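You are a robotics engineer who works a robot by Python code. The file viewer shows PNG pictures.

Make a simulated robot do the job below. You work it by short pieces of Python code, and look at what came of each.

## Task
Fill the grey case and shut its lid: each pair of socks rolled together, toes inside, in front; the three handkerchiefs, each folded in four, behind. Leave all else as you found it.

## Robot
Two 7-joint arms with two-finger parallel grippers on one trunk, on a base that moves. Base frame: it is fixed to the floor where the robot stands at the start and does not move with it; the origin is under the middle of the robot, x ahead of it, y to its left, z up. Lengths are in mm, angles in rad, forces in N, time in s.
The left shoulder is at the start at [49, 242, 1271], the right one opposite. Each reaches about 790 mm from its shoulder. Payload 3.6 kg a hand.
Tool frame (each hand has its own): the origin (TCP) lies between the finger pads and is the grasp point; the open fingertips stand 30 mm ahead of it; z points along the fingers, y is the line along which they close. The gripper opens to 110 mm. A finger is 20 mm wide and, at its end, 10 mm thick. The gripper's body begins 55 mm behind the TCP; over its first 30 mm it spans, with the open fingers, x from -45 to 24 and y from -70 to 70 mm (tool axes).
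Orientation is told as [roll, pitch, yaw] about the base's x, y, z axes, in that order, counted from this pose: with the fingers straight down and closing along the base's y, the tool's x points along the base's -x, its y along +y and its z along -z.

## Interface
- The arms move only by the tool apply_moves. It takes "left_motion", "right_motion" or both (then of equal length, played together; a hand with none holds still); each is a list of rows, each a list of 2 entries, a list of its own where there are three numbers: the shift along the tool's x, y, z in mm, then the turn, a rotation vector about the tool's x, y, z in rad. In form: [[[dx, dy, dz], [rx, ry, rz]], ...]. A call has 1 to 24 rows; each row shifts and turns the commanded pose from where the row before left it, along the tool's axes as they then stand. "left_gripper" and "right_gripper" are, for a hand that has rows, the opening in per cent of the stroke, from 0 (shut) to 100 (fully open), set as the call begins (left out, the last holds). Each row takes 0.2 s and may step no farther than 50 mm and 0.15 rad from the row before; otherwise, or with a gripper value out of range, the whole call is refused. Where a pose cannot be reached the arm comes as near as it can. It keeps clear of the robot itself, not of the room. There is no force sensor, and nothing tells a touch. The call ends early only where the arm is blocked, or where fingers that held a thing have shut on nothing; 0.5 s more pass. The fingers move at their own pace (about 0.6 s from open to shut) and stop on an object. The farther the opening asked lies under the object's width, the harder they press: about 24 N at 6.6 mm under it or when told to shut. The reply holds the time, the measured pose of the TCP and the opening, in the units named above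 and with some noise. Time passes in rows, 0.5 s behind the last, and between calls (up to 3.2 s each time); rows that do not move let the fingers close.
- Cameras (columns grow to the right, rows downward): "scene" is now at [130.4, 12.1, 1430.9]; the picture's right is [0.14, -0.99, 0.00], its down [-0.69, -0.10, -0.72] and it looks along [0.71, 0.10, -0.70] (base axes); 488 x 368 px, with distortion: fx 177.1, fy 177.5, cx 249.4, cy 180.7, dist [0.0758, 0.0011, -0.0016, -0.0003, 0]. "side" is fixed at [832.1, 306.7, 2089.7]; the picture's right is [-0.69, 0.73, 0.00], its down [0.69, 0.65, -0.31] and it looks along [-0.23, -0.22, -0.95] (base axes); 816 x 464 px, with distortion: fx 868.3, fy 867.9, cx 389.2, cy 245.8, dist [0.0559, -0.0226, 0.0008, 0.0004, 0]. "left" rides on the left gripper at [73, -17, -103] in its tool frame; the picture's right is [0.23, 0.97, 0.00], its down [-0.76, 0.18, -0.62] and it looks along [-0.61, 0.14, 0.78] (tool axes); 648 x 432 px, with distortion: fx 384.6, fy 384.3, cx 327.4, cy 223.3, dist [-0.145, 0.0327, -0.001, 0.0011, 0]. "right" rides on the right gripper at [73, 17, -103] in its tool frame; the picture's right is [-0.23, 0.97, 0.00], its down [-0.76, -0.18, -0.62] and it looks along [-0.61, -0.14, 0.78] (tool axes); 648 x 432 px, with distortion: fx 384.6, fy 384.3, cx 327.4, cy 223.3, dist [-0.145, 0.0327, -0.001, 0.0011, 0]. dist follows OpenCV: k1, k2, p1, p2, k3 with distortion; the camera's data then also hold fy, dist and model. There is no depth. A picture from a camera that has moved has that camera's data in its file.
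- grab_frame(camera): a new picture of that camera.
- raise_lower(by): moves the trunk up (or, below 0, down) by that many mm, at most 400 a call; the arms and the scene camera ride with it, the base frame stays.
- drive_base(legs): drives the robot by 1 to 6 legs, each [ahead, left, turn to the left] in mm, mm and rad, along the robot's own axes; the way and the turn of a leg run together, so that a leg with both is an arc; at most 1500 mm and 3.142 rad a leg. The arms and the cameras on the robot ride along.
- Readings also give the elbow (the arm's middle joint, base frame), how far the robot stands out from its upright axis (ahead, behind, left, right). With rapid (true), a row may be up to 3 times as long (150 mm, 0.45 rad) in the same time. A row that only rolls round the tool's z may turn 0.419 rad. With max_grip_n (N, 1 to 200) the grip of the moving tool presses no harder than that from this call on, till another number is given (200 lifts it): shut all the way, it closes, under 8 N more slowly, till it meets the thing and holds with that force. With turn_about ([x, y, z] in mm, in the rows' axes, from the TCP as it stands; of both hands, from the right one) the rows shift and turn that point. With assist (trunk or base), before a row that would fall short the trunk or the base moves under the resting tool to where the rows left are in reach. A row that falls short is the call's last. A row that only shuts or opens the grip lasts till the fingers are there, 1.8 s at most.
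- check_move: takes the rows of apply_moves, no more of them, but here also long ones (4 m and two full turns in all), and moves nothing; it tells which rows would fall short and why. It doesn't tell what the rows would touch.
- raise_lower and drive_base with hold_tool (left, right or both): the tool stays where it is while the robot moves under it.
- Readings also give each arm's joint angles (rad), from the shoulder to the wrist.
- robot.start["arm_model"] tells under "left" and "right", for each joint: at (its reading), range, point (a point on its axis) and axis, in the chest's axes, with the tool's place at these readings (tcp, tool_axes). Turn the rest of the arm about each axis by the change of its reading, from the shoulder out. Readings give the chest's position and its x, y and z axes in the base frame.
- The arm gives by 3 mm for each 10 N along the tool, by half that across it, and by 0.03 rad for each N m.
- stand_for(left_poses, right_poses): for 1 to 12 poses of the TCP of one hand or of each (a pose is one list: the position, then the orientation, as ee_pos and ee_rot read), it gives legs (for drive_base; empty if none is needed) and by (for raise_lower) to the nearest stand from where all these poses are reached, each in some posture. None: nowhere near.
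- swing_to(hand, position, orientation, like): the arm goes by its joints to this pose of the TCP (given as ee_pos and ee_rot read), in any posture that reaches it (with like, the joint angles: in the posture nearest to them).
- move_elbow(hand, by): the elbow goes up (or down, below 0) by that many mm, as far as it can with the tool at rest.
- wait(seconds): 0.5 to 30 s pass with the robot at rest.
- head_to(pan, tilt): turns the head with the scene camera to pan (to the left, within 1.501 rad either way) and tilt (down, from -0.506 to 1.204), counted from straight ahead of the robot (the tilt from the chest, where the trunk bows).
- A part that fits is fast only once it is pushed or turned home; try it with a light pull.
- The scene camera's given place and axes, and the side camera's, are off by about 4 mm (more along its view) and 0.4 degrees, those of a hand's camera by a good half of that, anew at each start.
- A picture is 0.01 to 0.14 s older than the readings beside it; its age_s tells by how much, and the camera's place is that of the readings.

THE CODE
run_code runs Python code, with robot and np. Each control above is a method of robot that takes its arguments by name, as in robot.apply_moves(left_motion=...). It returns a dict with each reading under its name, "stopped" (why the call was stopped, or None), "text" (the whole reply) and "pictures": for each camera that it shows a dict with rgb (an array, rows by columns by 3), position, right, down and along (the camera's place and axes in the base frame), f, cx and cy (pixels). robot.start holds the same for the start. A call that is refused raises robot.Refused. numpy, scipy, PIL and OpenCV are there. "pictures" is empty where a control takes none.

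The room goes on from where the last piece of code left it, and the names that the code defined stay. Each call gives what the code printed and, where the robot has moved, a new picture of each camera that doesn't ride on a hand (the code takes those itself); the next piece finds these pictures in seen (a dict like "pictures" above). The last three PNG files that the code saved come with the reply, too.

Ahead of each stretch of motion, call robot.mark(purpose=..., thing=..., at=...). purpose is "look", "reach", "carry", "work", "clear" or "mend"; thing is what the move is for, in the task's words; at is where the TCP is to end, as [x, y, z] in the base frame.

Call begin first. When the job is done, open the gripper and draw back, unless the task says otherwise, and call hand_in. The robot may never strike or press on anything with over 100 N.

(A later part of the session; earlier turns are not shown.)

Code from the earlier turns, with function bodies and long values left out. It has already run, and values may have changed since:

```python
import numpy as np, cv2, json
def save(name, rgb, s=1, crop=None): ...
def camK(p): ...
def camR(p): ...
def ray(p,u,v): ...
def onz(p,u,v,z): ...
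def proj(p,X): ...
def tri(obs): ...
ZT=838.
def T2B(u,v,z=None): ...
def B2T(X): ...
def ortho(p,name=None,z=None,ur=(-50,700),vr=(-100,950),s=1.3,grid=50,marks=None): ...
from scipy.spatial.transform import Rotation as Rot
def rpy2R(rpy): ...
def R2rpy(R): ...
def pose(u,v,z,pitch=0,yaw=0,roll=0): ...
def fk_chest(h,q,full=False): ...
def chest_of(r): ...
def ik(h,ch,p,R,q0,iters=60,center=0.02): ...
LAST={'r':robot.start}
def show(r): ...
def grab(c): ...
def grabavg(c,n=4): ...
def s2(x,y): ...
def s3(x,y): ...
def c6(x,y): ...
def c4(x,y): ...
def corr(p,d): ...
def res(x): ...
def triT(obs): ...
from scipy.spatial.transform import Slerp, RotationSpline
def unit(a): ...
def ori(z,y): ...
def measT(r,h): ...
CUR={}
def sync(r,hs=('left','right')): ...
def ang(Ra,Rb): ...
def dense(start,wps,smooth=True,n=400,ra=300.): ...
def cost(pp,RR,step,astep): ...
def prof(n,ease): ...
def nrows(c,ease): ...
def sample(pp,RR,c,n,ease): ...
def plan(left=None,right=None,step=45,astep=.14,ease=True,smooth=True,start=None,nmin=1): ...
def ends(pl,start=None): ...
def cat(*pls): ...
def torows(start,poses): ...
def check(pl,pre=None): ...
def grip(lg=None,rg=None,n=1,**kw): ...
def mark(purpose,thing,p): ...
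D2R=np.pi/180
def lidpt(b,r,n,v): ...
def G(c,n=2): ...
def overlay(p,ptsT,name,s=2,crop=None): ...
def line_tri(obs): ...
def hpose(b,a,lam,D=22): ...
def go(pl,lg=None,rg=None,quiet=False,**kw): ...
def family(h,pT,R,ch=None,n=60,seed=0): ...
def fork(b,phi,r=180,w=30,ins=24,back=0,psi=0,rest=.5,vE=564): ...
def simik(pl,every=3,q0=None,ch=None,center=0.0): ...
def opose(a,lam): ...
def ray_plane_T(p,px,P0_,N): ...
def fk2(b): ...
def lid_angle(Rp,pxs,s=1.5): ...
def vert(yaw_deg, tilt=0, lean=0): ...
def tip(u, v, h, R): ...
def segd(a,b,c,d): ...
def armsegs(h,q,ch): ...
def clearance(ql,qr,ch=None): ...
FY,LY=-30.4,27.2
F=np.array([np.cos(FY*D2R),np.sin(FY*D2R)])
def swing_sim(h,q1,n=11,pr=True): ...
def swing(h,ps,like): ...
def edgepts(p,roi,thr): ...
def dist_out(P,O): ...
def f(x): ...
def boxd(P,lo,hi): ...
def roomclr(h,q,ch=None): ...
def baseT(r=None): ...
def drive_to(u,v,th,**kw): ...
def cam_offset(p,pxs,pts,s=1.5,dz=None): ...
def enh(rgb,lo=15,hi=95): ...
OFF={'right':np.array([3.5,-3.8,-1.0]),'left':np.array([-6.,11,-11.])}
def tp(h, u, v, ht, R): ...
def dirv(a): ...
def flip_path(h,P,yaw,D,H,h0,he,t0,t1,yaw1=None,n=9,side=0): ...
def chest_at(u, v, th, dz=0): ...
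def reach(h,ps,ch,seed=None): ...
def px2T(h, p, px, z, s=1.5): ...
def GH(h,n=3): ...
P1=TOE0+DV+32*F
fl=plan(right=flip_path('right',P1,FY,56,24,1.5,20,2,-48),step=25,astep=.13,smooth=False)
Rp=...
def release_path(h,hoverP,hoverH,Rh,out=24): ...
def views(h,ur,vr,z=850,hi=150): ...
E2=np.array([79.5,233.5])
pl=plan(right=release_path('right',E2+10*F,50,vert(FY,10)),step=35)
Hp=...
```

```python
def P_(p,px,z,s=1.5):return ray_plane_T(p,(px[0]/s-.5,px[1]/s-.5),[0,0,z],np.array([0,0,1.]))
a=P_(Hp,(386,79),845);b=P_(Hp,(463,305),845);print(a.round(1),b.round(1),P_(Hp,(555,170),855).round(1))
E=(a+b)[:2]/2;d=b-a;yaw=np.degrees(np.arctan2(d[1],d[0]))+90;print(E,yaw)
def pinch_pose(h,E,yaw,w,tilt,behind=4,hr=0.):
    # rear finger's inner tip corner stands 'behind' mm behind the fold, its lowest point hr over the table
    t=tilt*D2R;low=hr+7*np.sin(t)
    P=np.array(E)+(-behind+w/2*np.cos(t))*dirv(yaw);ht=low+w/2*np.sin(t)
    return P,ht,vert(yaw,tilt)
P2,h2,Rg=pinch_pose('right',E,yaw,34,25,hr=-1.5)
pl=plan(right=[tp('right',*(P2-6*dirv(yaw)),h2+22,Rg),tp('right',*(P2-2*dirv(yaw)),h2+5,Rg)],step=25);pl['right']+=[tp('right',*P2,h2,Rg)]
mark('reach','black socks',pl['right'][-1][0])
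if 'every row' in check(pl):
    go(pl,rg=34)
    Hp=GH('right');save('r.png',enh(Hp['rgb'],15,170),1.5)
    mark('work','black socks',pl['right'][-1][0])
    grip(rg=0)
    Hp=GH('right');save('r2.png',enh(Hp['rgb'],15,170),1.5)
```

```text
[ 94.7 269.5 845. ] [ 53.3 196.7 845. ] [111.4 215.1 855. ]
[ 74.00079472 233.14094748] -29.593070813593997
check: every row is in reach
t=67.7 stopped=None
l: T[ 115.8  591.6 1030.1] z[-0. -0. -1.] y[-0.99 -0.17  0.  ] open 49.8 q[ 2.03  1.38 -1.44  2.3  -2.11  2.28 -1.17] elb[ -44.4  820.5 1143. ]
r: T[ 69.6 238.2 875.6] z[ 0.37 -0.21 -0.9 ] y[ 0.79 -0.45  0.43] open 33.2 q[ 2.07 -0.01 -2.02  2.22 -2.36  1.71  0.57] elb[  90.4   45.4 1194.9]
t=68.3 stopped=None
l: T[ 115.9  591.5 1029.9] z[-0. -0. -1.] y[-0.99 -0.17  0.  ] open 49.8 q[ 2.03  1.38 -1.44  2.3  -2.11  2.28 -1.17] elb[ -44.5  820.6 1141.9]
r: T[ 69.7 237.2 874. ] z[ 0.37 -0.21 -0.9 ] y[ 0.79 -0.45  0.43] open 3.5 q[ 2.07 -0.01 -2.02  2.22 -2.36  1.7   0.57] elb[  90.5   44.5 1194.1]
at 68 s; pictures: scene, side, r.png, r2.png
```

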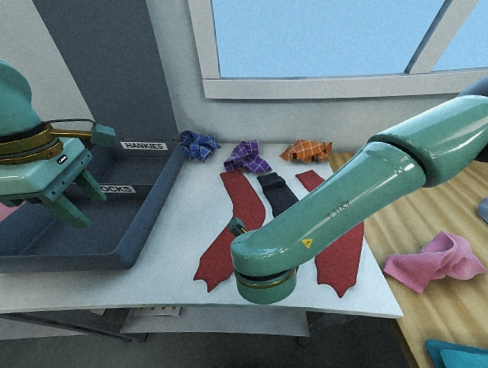

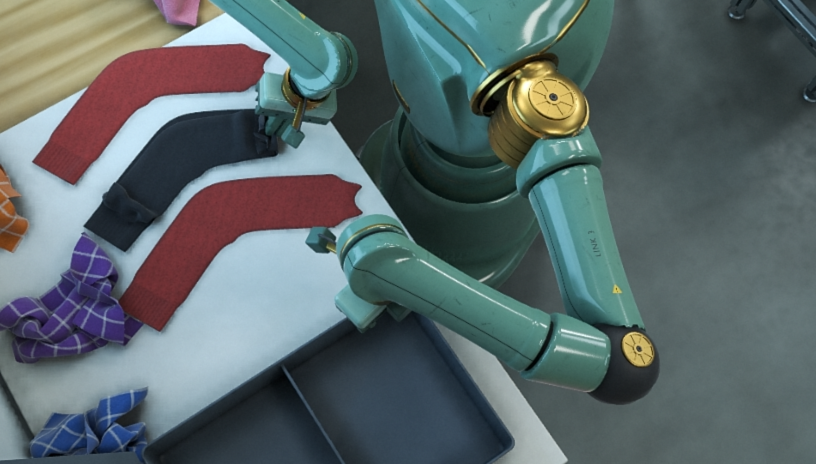

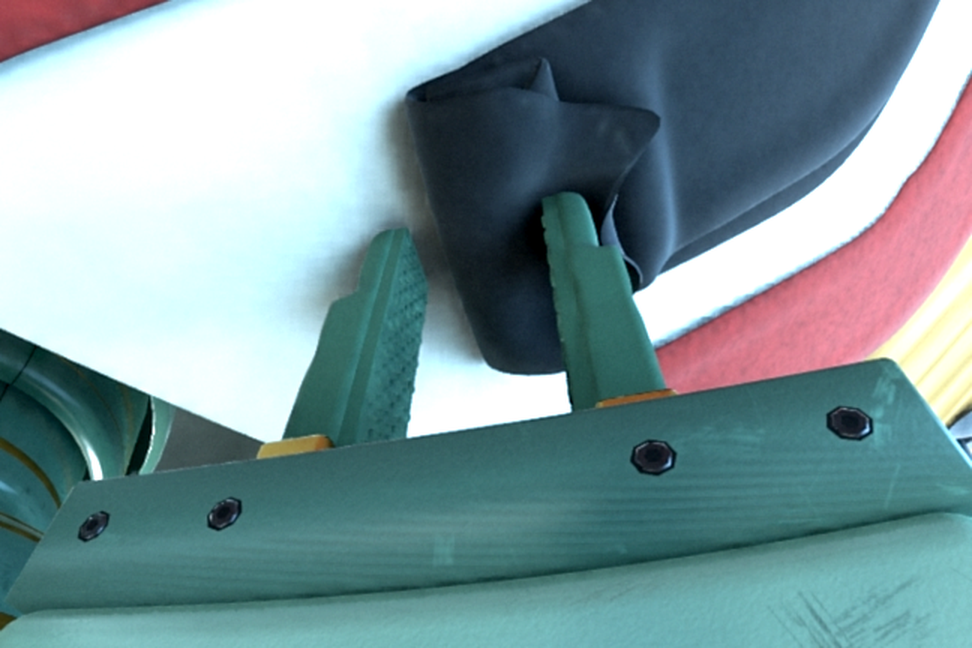

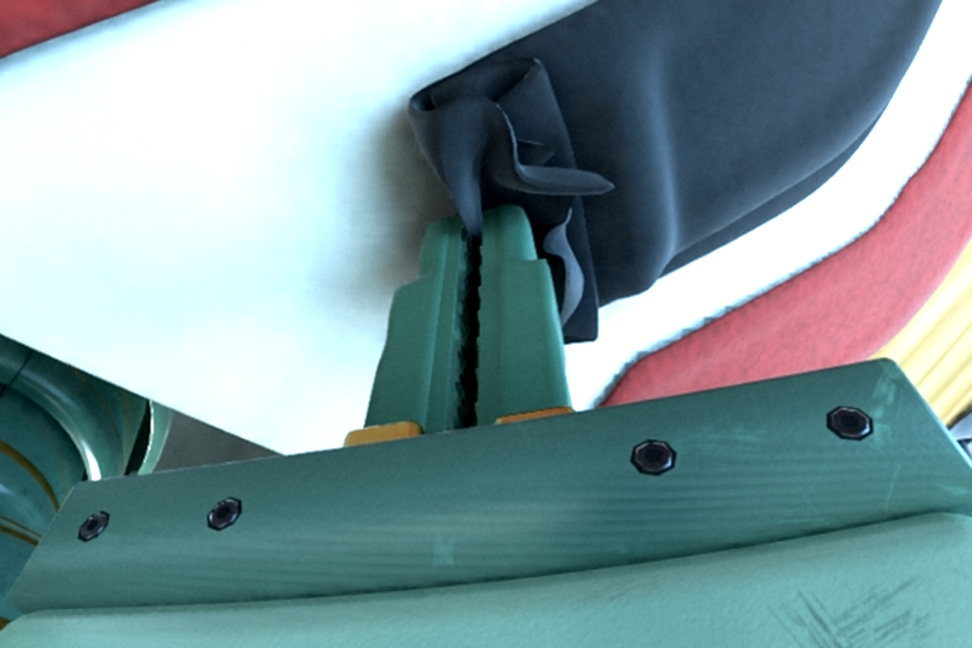

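```python
fl=plan(right=flip_path('right',P2,yaw,56,22,h2,24,25,-48),step=25,astep=.145,smooth=False)
print(len(fl['right']))
mark('work','black socks',fl['right'][-1][0])
if 'every row' in check(fl):
    go(fl);Ss,Hp=views('right',(0,260),(100,360))
```

```text
10
check: every row is in reach
t=70.7 stopped=None
l: T[ 116.   591.4 1030. ] z[-0. -0. -1.] y[-0.99 -0.17  0.  ] open 49.8 q[ 2.03  1.38 -1.44  2.3  -2.11  2.28 -1.17] elb[ -44.5  820.6 1141.9]
r: T[149.5 192.7 883.5] z[-0.64  0.37 -0.67] y[ 0.58 -0.33 -0.74] open 3.2 q[ 1.7   0.39 -1.79  1.37 -1.35  1.83 -0.88] elb[  72.2  -75.4 1086. ]
at 71 s; pictures: scene, side, o.png, r.png
```

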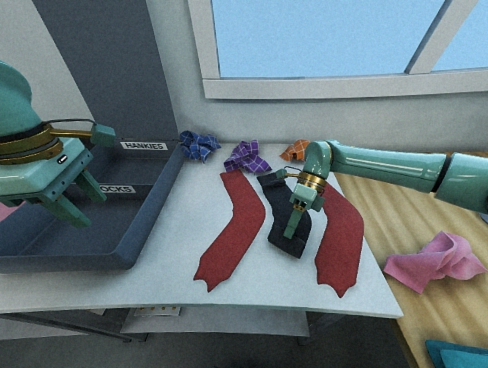

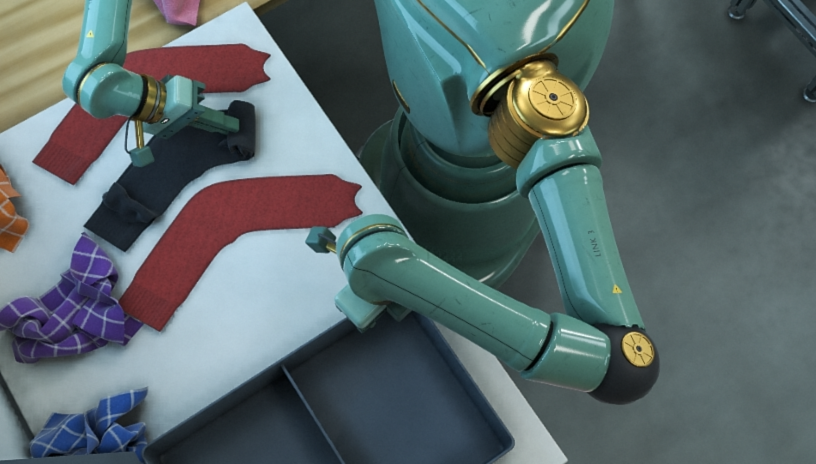

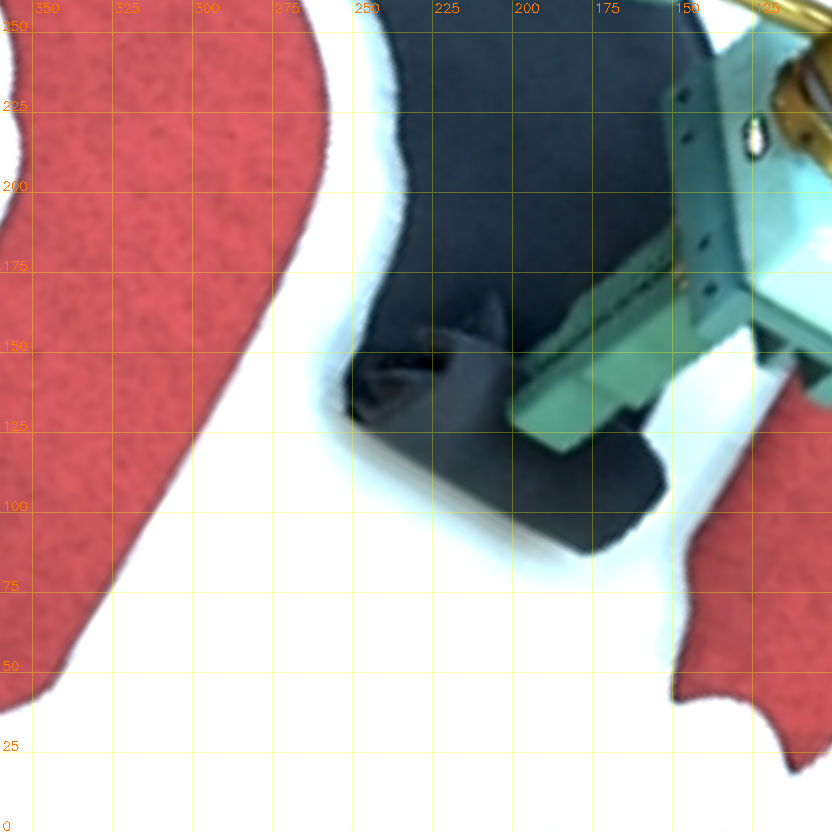

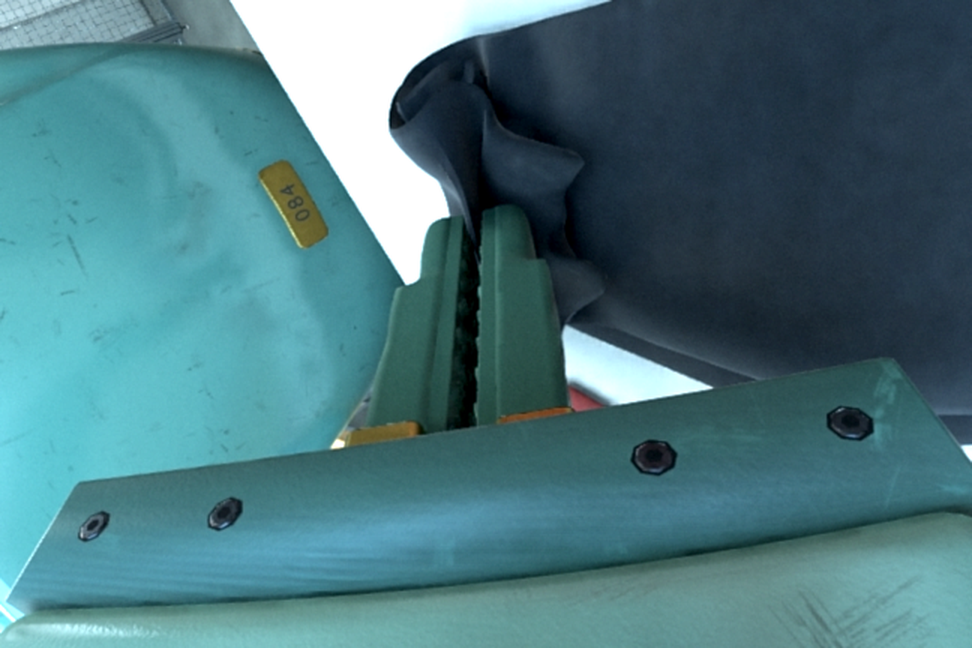

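```python
E=np.array([108.,214.])
pl=plan(right=release_path('right',E-4*F,52,vert(FY,22)),step=35,astep=.145)
if 'every row' in check(pl):
    go(pl,rg=16);Ss,Hp=views('right',(30,290),(80,340))
```

```text
check: every row is in reach
t=73.7 stopped=None
l: T[ 116.1  591.2 1030. ] z[-0. -0. -1.] y[-0.99 -0.17  0.  ] open 49.8 q[ 2.03  1.38 -1.44  2.3  -2.11  2.28 -1.17] elb[ -44.5  820.6 1141.9]
r: T[ 92.1 225.6 918.5] z[ 0.33 -0.19 -0.93] y[ 0.8  -0.47  0.38] open 16.2 q[ 2.18  0.11 -1.96  2.21 -2.19  1.65  0.42] elb[  77.8    8.4 1227. ]
at 74 s; pictures: scene, side, o.png, r.png
```

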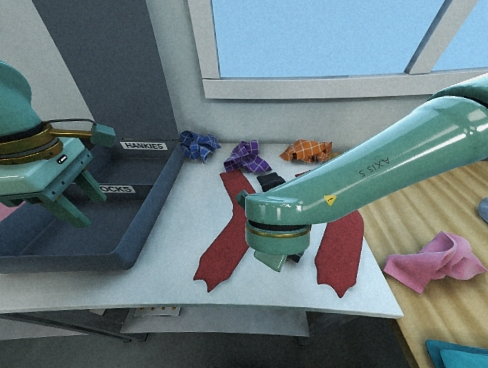

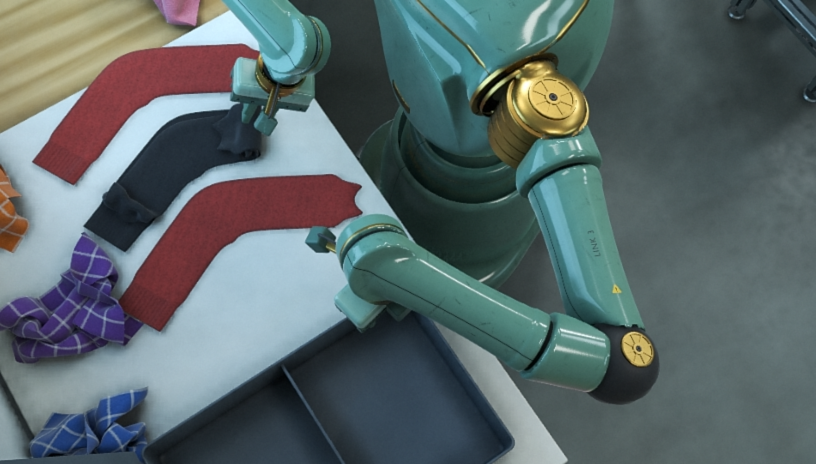

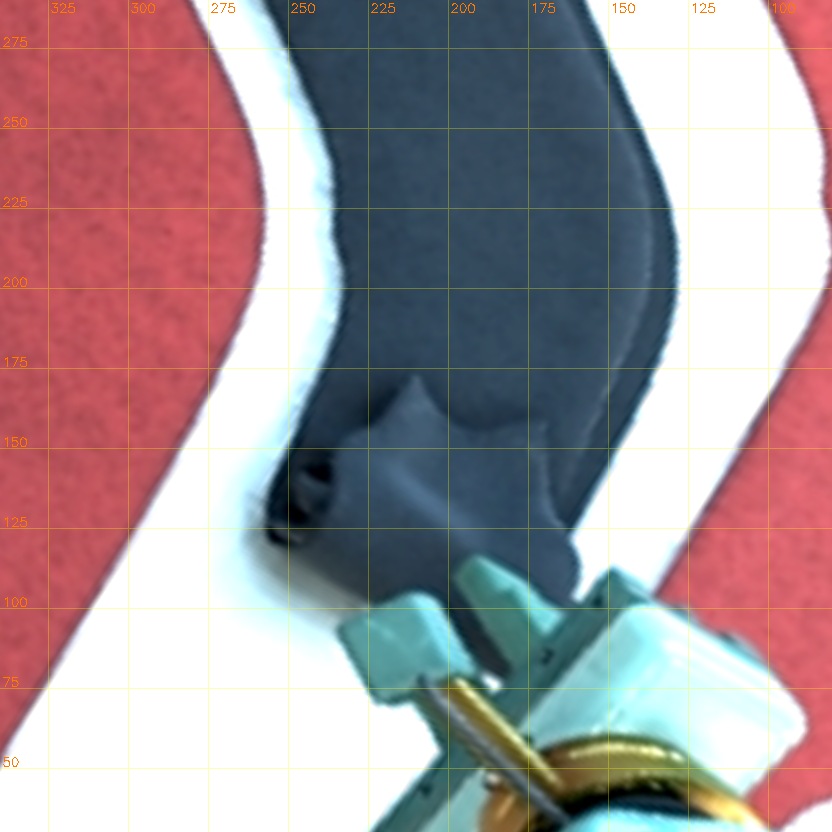

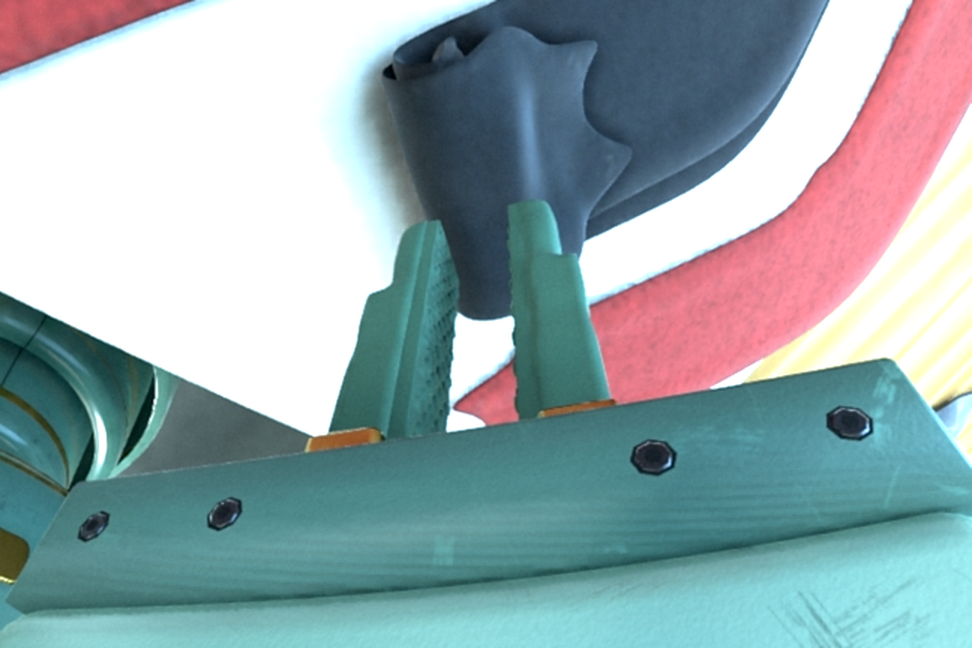

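```python
a=P_(Hp,(383,72),850);b=P_(Hp,(460,312),850);E=(a+b)[:2]/2;d=b-a;yaw=np.degrees(np.arctan2(d[1],d[0]))+90
print(a.round(1),b.round(1),E,yaw,[((P_(Hp,q,848)[:2]-E)@dirv(yaw)).round() for q in((597,42),(588,115),(631,152))])
def scoop(h,E,yaw,w=38,tilt=30,land=9,adv=15,hr=-1.0,flip=False):
    Y=yaw+180 if flip else yaw;sg=-1 if flip else 1
    P,ht,_=pinch_pose(h,E,yaw,w,tilt,behind=land,hr=hr);R=vert(Y,sg*tilt);d=dirv(yaw)
    pl=plan(**{h:[tp(h,*(P-5*d),ht+20,R),tp(h,*(P-1*d),ht+5,R)]},step=28)
    pl[h]+=[tp(h,*(P+2*d),ht,R),tp(h,*(P+(adv+2)/2*d),ht,R),tp(h,*(P+adv*d),ht,R)]
    return pl,P+adv*d,ht
def arc(h,P,h0,yaw0,yaw1,pts,flip=False,side=0):
    out=[];sg=-1 if flip else 1;xe=pts[-1][0];d=dirv((yaw0+yaw1)/2)
    for i,(x,z,t) in enumerate(pts):
        f=(i+1)/len(pts);y=yaw0+(yaw1-yaw0)*f
        out.append(tp(h,*(np.array(P)+x*d+side*f*np.array([-d[1],d[0]])),z,vert(y+180*flip,sg*t)))
    return out
pl,P3,h3=scoop('right',E,yaw)
mark('reach','black socks',pl['right'][-1][0])
if 'every row' in check(pl):
    go(pl,rg=38)
    Hp=GH('right');save('r.png',enh(Hp['rgb'],15,170),1.5)
    mark('work','black socks',pl['right'][-1][0])
    grip(rg=0)
    Hp=GH('right');save('r2.png',enh(Hp['rgb'],15,170),1.5)
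```

```text
[119.8 255.8 850. ] [ 75.8 182.  850. ] [ 97.77315456 218.87226508] -30.779751102892703 [np.float64(69.0), np.float64(62.0), np.float64(77.0)]
check: every row is in reach
t=75.1 stopped=None
l: T[ 115.9  591.5 1029.8] z[-0. -0. -1.] y[-0.99 -0.17  0.  ] open 49.8 q[ 2.03  1.38 -1.44  2.3  -2.11  2.28 -1.17] elb[ -44.5  820.6 1141.9]
r: T[100.9 219.1 877.5] z[ 0.43 -0.25 -0.87] y[ 0.75 -0.44  0.5 ] open 38.2 q[ 2.14 -0.   -2.1   2.19 -2.37  1.66  0.57] elb[  85.9   42.3 1212.1]
t=75.7 stopped=None
l: T[ 116.   591.6 1030. ] z[-0. -0. -1.] y[-0.99 -0.17  0.  ] open 49.8 q[ 2.03  1.38 -1.44  2.3  -2.11  2.28 -1.17] elb[ -44.5  820.6 1141.9]
r: T[101.4 219.3 877.1] z[ 0.43 -0.26 -0.87] y[ 0.75 -0.44  0.5 ] open 6.7 q[ 2.14 -0.   -2.1   2.19 -2.37  1.66  0.57] elb[  85.9   42.3 1212.1]
at 76 s; pictures: scene, side, r.png, r2.png
```

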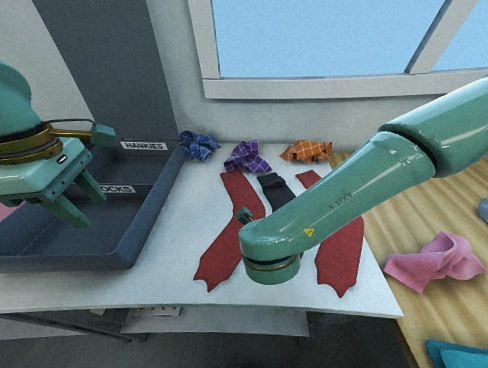

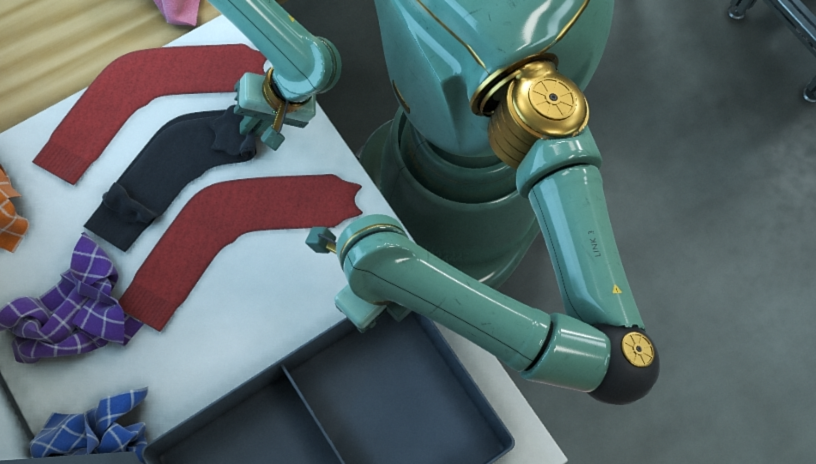

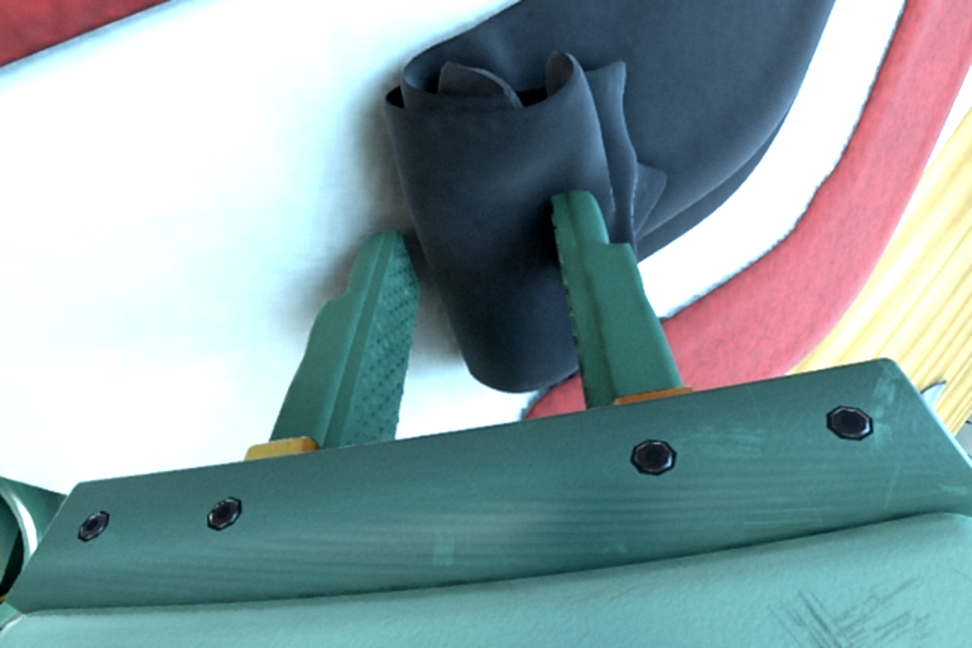

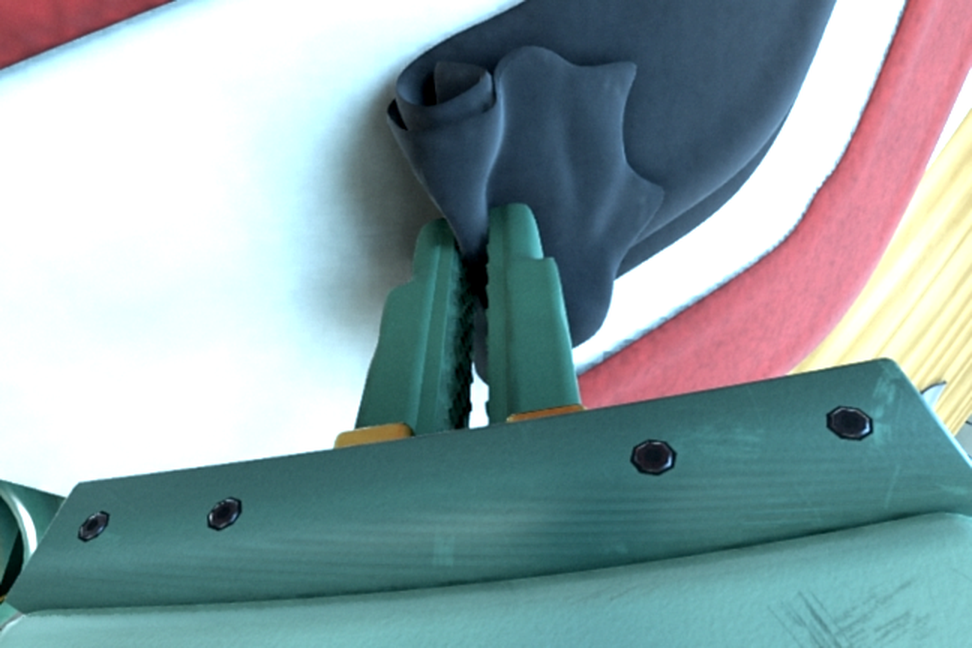

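```python
pts=[(2,24,20),(10,42,4),(26,50,-14),(46,46,-30),(62,35,-41),(70,24,-48)]
fl=plan(right=arc('right',P3,h3,yaw,yaw+3,pts),step=25,astep=.145)
print(len(fl['right']))
mark('work','black socks',fl['right'][-1][0])
if 'every row' in check(fl):
    go(fl);Ss,Hp=views('right',(30,290),(80,340))
```

```text
11
check: every row is in reach
t=78.3 stopped=None
l: T[ 116.2  591.2 1029.9] z[-0. -0. -1.] y[-0.99 -0.17  0.  ] open 49.8 q[ 2.03  1.38 -1.44  2.3  -2.11  2.28 -1.17] elb[ -44.5  820.6 1141.9]
r: T[196.2 166.3 883.6] z[-0.66  0.35 -0.67] y[ 0.59 -0.31 -0.74] open 6.2 q[ 1.76  0.28 -1.93  1.07 -1.34  2.02 -1.2 ] elb[  85.4  -44.3 1100. ]
at 78 s; pictures: scene, side, o.png, r.png
```

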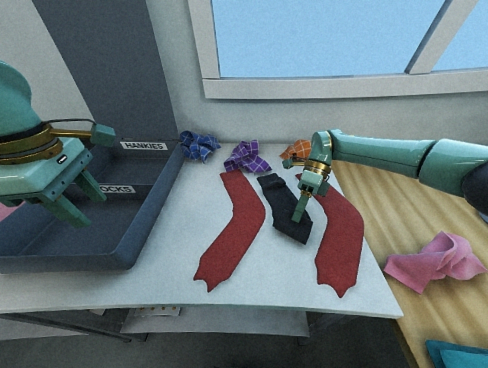

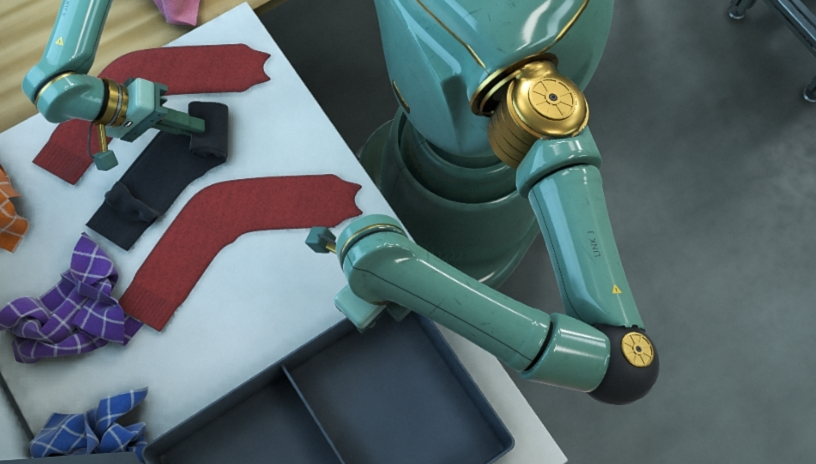

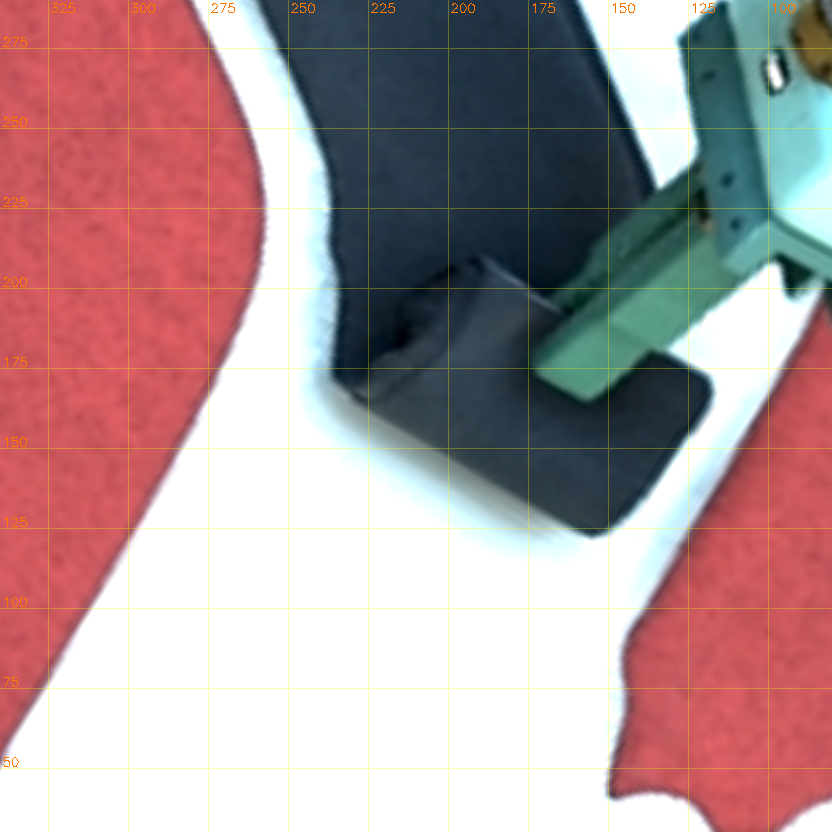

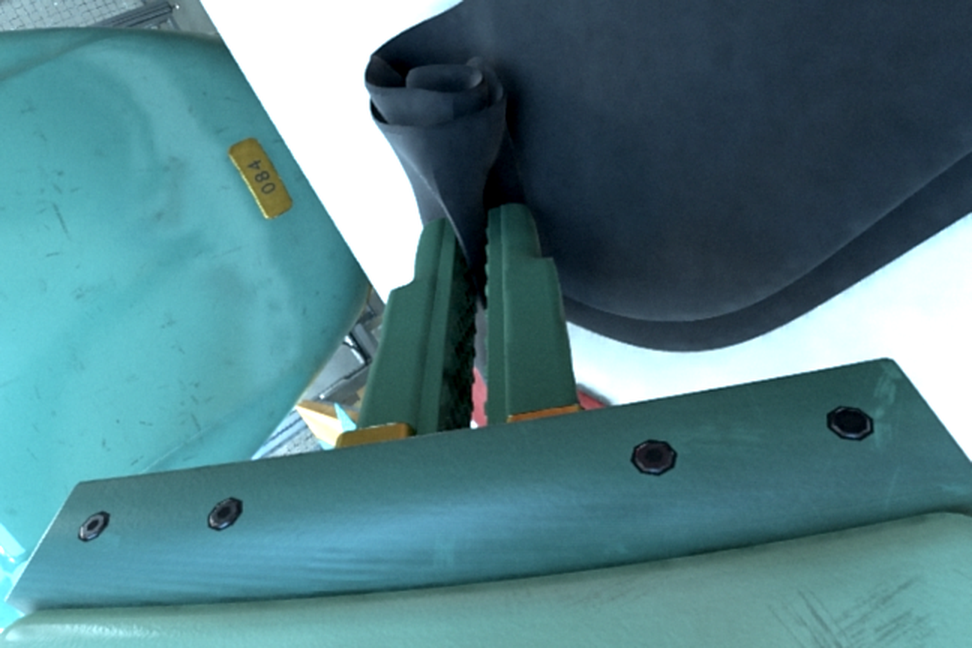

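```python
E=np.array([146.,196.])
pl=plan(right=release_path('right',E-6*F,56,vert(FY,25)),step=35,astep=.145)
if 'every row' in check(pl):
    go(pl,rg=18);Ss,Hp=views('right',(60,420),(70,350))
c2=chest_of(LAST['r'])
for h,fl_ in(('right',0),('left',180)):
    for u,v,y,t in((185,200,-8,-40),(185,200,-8,-32),(160,215,-8,-42),(190,215,22,-42),(215,225,22,-42),(215,225,22,-30),(100,190,5,30),(130,195,22,30)):
        print(u,v,y,t,reach(h,tp(h,u,v,28,vert(y+fl_,-t if fl_ else t)),c2))
```

```text
check: every row is in reach
t=80.9 stopped=None
l: T[ 116.   591.2 1029.9] z[-0. -0. -1.] y[-0.99 -0.17  0.  ] open 49.8 q[ 2.03  1.38 -1.44  2.3  -2.11  2.28 -1.17] elb[ -44.7  820.9 1142.8]
r: T[126.8 209.2 922.5] z[ 0.37 -0.21 -0.9 ] y[ 0.78 -0.45  0.43] open 18.2 q[ 2.22  0.14 -2.03  2.15 -2.19  1.59  0.36] elb[ 7.0700e+01 -4.0000e-01  1.2399e+03]
185 200 -8 -40 r [201. 201. 890.] err 0.0 0.00 q[ 1.79  0.09 -1.91  0.97 -1.61  2.18 -1.47] elb[  98.   15. 1109.]
185 200 -8 -32 r [197. 202. 892.] err 0.0 0.00 q[ 1.81  0.17 -1.85  1.17 -1.63  2.01 -1.27] elb[  95.   -9. 1119.]
160 215 -8 -42 r [176. 216. 889.] err 0.0 0.00 q[ 1.77  0.11 -1.88  1.09 -1.57  2.13 -1.36] elb[  97.    8. 1105.]
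190 215 22 -42 r [205. 226. 889.] err 0.0 0.00 q[ 1.81 -0.25 -2.18  0.64 -1.83  2.53 -2.27] elb[  92.  118. 1110.]
215 225 22 -42 r [230. 236. 889.] err 22.1 0.04 q[ 1.75 -0.38 -2.45  0.28 -1.88  2.78 -2.67] elb[  81.  151. 1084.]
215 225 22 -30 r [225. 234. 893.] err 0.0 0.00 q[ 1.85 -0.16 -2.02  0.81 -1.78  2.22 -1.96] elb[  97.   90. 1126.]
100 190 5 30 r [ 82. 192. 893.] err 0.0 0.00 q[ 2.12  0.3  -2.12  2.49 -2.68  1.54  0.12] elb[  71.  -51. 1205.]
130 195 22 30 r [113. 193. 893.] err 0.0 0.00 q[ 1.99  0.51 -2.02  2.42 -2.67  1.38 -0.35] elb[  52. -110. 1164.]
185 200 -8 -40 l [210. 186. 900.] err 56.5 0.13 q[ 1.68 -0.38 -2.3   0.06 -1.65  2.68 -2.12] elb[ 101.  364. 1071.]
185 200 -8 -32 l [207. 187. 902.] err 0.0 0.00 q[ 1.78 -0.26 -1.88  0.61 -1.7   2.22 -1.53] elb[ 120.  390. 1108.]
160 215 -8 -42 l [186. 201. 899.] err 0.0 0.00 q[ 1.75 -0.25 -1.93  0.6  -1.67  2.38 -1.65] elb[ 122.  395. 1097.]
190 215 22 -42 l [215. 212. 899.] err 0.0 0.00 q[ 1.68  0.03 -1.68  0.88 -1.5   1.96 -0.9 ] elb[ 147.  477. 1084.]
215 225 22 -42 l [240. 222. 899.] err 0.0 0.00 q[ 1.69 -0.03 -1.72  0.69 -1.53  2.07 -1.08] elb[ 143.  459. 1086.]
215 225 22 -30 l [235. 220. 903.] err 0.0 0.00 q[ 1.75  0.06 -1.71  0.97 -1.6   1.86 -0.8 ] elb[ 150.  484. 1104.]
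100 190 5 30 l [ 91. 178. 903.] err 0.0 0.00 q[ 2.13 -0.25 -1.95  1.9  -2.28  1.67  0.3 ] elb[ 108.  396. 1209.]
130 195 22 30 l [122. 178. 903.] err 0.0 0.00 q[ 2.1  -0.27 -1.96  1.72 -2.21  1.76  0.35] elb[ 108.  390. 1199.]
at 81 s; pictures: scene, side, o.png, r.png
```

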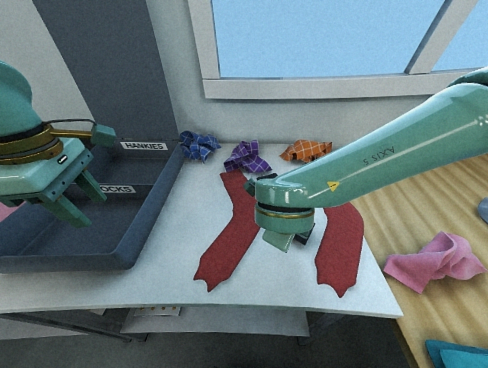

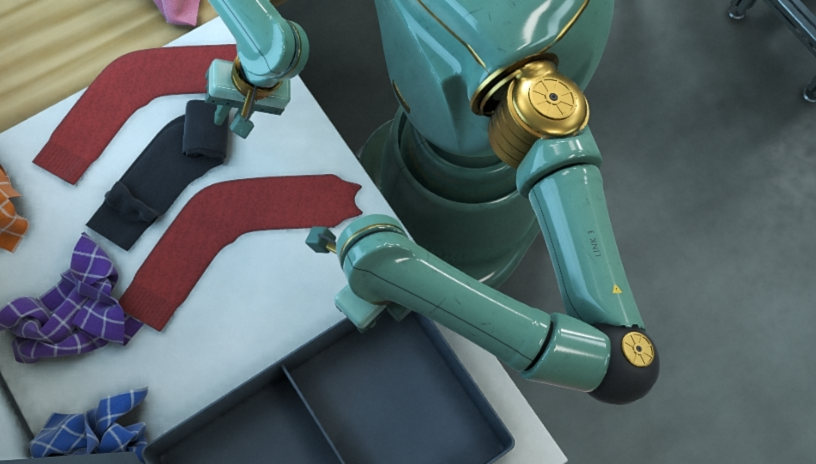

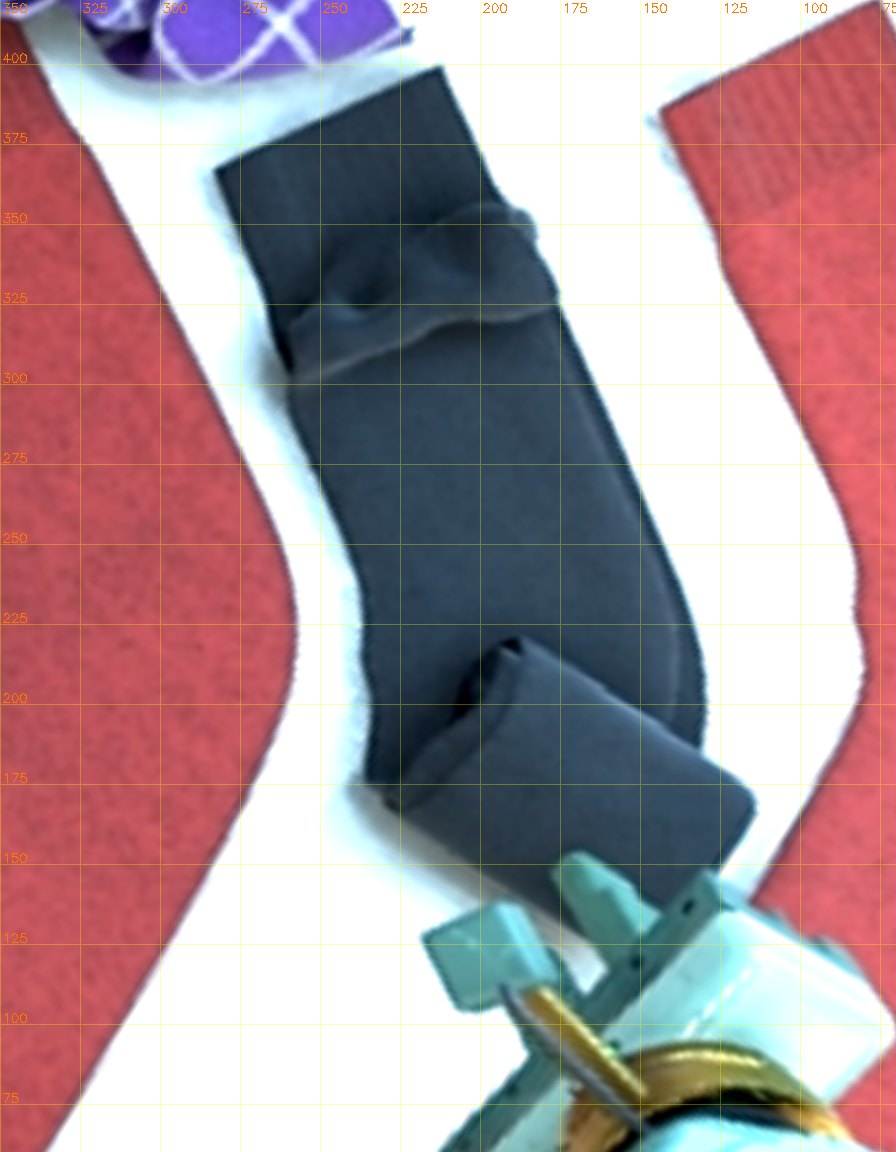

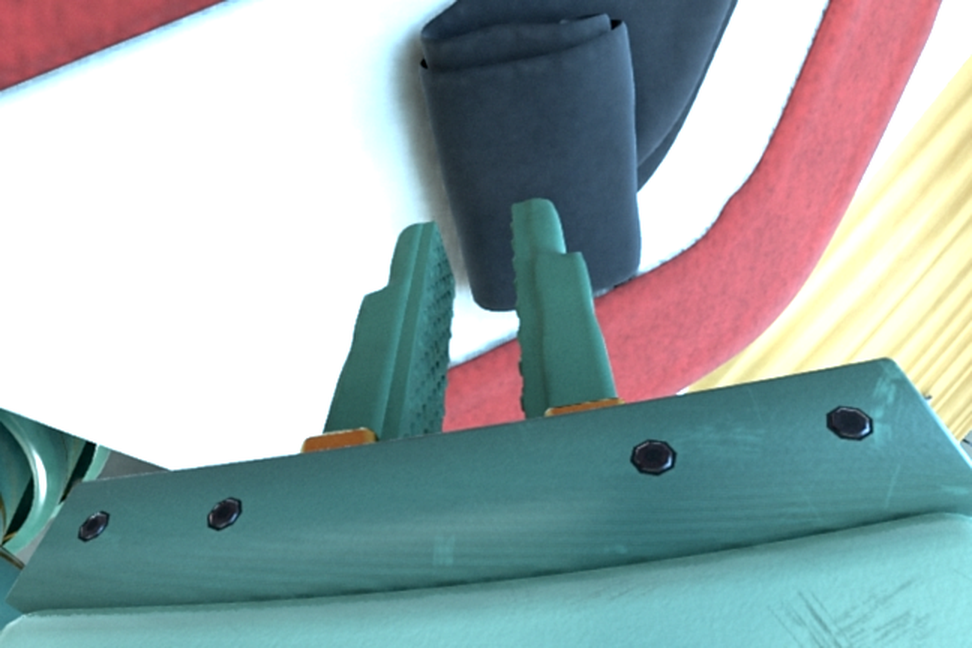

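```python
a=P_(Hp,(421,64),846);b=P_(Hp,(476,303),846);E=(a+b)[:2]/2;d=b-a;yaw=np.degrees(np.arctan2(d[1],d[0]))+90
print(a.round(1),b.round(1),E,yaw,P_(Hp,(625,22),850).round(),P_(Hp,(639,270),850).round())
def way(h,pts,flip=False):
    return [tp(h,u,v,z,vert(y+180*flip,-t if flip else t)) for u,v,z,y,t in pts]
E=E+4*np.array([-F[1],F[0]])
pl,P4,h4=scoop('right',E,yaw,w=38,tilt=28,land=9,adv=17)
u0,v0=P4;print(P4,h4)
pts=[(u0-20,v0+2,24,yaw,24),(u0-62,v0+4,30,yaw+3,18),(u0-60,v0+4,48,yaw+14,4),(u0-36,v0+4,60,yaw+30,-14),(u0-4,v0+4,52,yaw+46,-30),(u0+20,v0+6,32,26,-42)]
fl=plan(right=way('right',pts),step=30,astep=.145,start=ends(pl));print(len(fl['right']))
mark('reach','black socks',pl['right'][-1][0])
if 'every row' in check(cat(pl,fl)):
    go(pl,rg=38)
    mark('work','black socks',fl['right'][-1][0])
    grip(rg=0)
    Hp=GH('right');save('r2.png',enh(Hp['rgb'],15,170),1.5)
    if LAST['r']['right_opening']>5:
        go(fl);Ss,Hp=views('right',(40,400),(70,350))
```

```text
[167.8 228.2 846. ] [119. 155. 846.] [143.44122166 191.56235297] -33.70329799014354 [226. 187. 850.] [172. 104. 850.]
[166.07706428 181.2643933 ] 11.20626063243316
14
check: every row is in reach
t=82.3 stopped=None
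l: T[ 115.8  591.3 1029.9] z[-0. -0. -1.] y[-0.99 -0.17  0.  ] open 49.8 q[ 2.03  1.38 -1.44  2.3  -2.11  2.28 -1.17] elb[ -44.7  820.9 1142.8]
r: T[151.7 193.1 876.7] z[ 0.39 -0.26 -0.88] y[ 0.73 -0.49  0.47] open 38.2 q[ 2.14  0.11 -2.15  2.07 -2.31  1.56  0.44] elb[  82.3    6.5 1211.9]
t=83.2 stopped=None
l: T[ 115.9  591.4 1030. ] z[-0. -0. -1.] y[-0.99 -0.17  0.  ] open 49.8 q[ 2.03  1.38 -1.44  2.3  -2.11  2.28 -1.17] elb[ -44.7  820.9 1142.8]
r: T[152.1 193.  877.3] z[ 0.39 -0.26 -0.88] y[ 0.73 -0.49  0.47] open 6.2 q[ 2.14  0.11 -2.15  2.07 -2.31  1.56  0.44] elb[  82.3    6.5 1211.9]
t=87.6 stopped=None
l: T[ 116.   591.2 1030. ] z[-0. -0. -1.] y[-0.99 -0.17  0.  ] open 49.8 q[ 2.03  1.38 -1.44  2.3  -2.11  2.28 -1.17] elb[ -44.7  820.9 1142.8]
r: T[201.8 199.2 893.9] z[-0.6  -0.29 -0.74] y[ 0.67  0.32 -0.67] open 6.0 q[ 1.92 -0.2  -2.31  0.83 -1.6   2.35 -2.21] elb[  96.1   97.2 1140. ]
at 88 s; pictures: scene, side, r2.png, o.png, r.png
```

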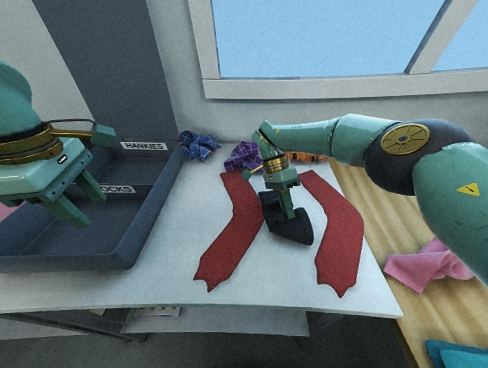

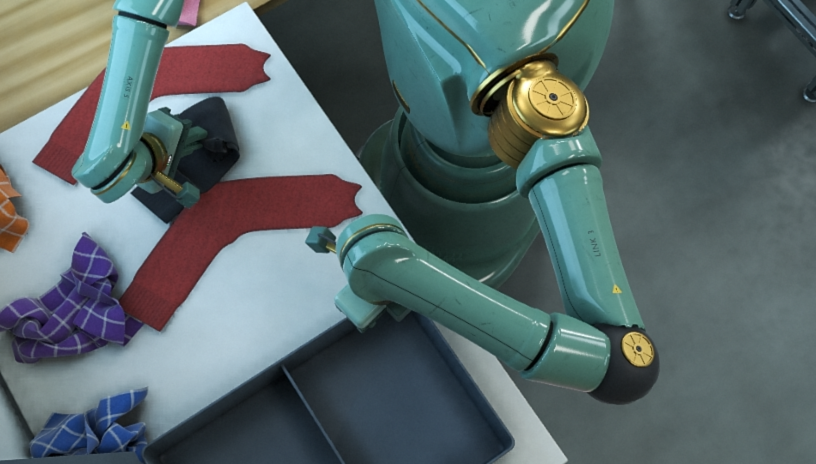

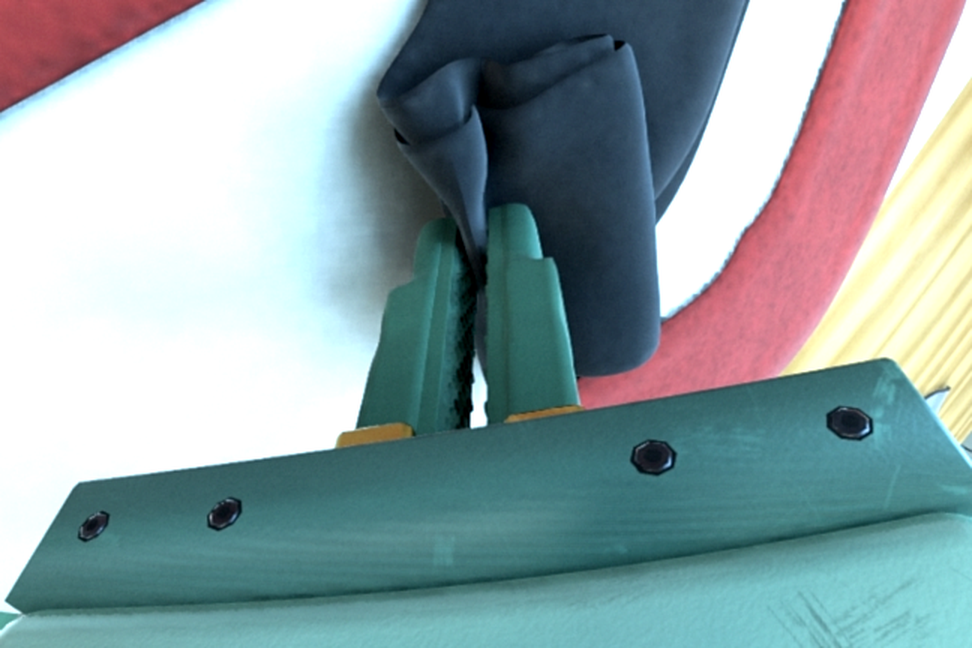

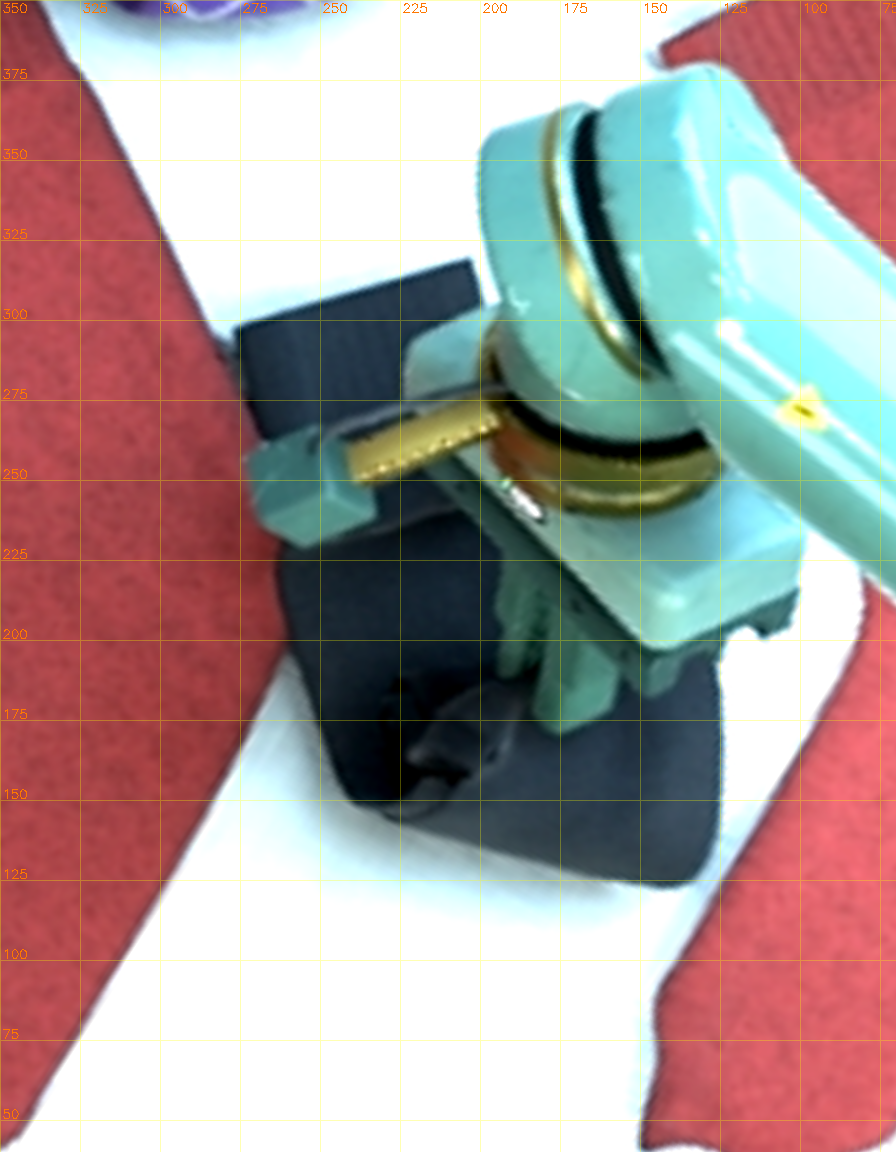

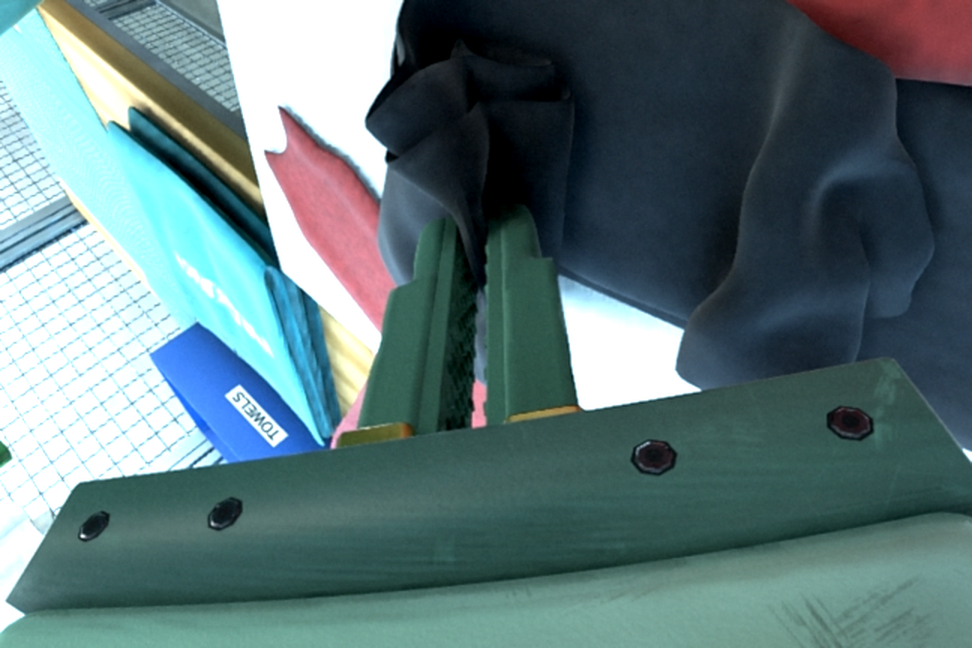

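```python
for q,z in(((572,97),846),((572,97),856),((560,250),846),((555,62),846),((365,120),865),((385,158),868),((487,115),875),((682,370),850),((790,20),850)):print(q,z,P_(Hp,q,z).round())
print(CUR['right'][0]+30*CUR['right'][1][:,2]+OFF['right'])
Hp=GH('right',6);save('r.png',enh(Hp['rgb'],8,85),3.5,(220,0,480,230))
Cc=G('scene',8);save('c.png',enh(Cc['rgb'],8,110),9,(245,170,335,260))
```

```text
(572, 97) 846 [185. 220. 846.]
(572, 97) 856 [190. 226. 856.]
(560, 250) 846 [194. 171. 846.]
(555, 62) 846 [178. 226. 846.]
(365, 120) 865 [129. 192. 865.]
(385, 158) 868 [141. 186. 868.]
(487, 115) 875 [182. 225. 875.]
(682, 370) 850 [244. 163. 850.]
(790, 20) 850 [225. 258. 850.]
[186.07706428 187.2643933  870.        ]
at 88 s; pictures: r.png, c.png
```

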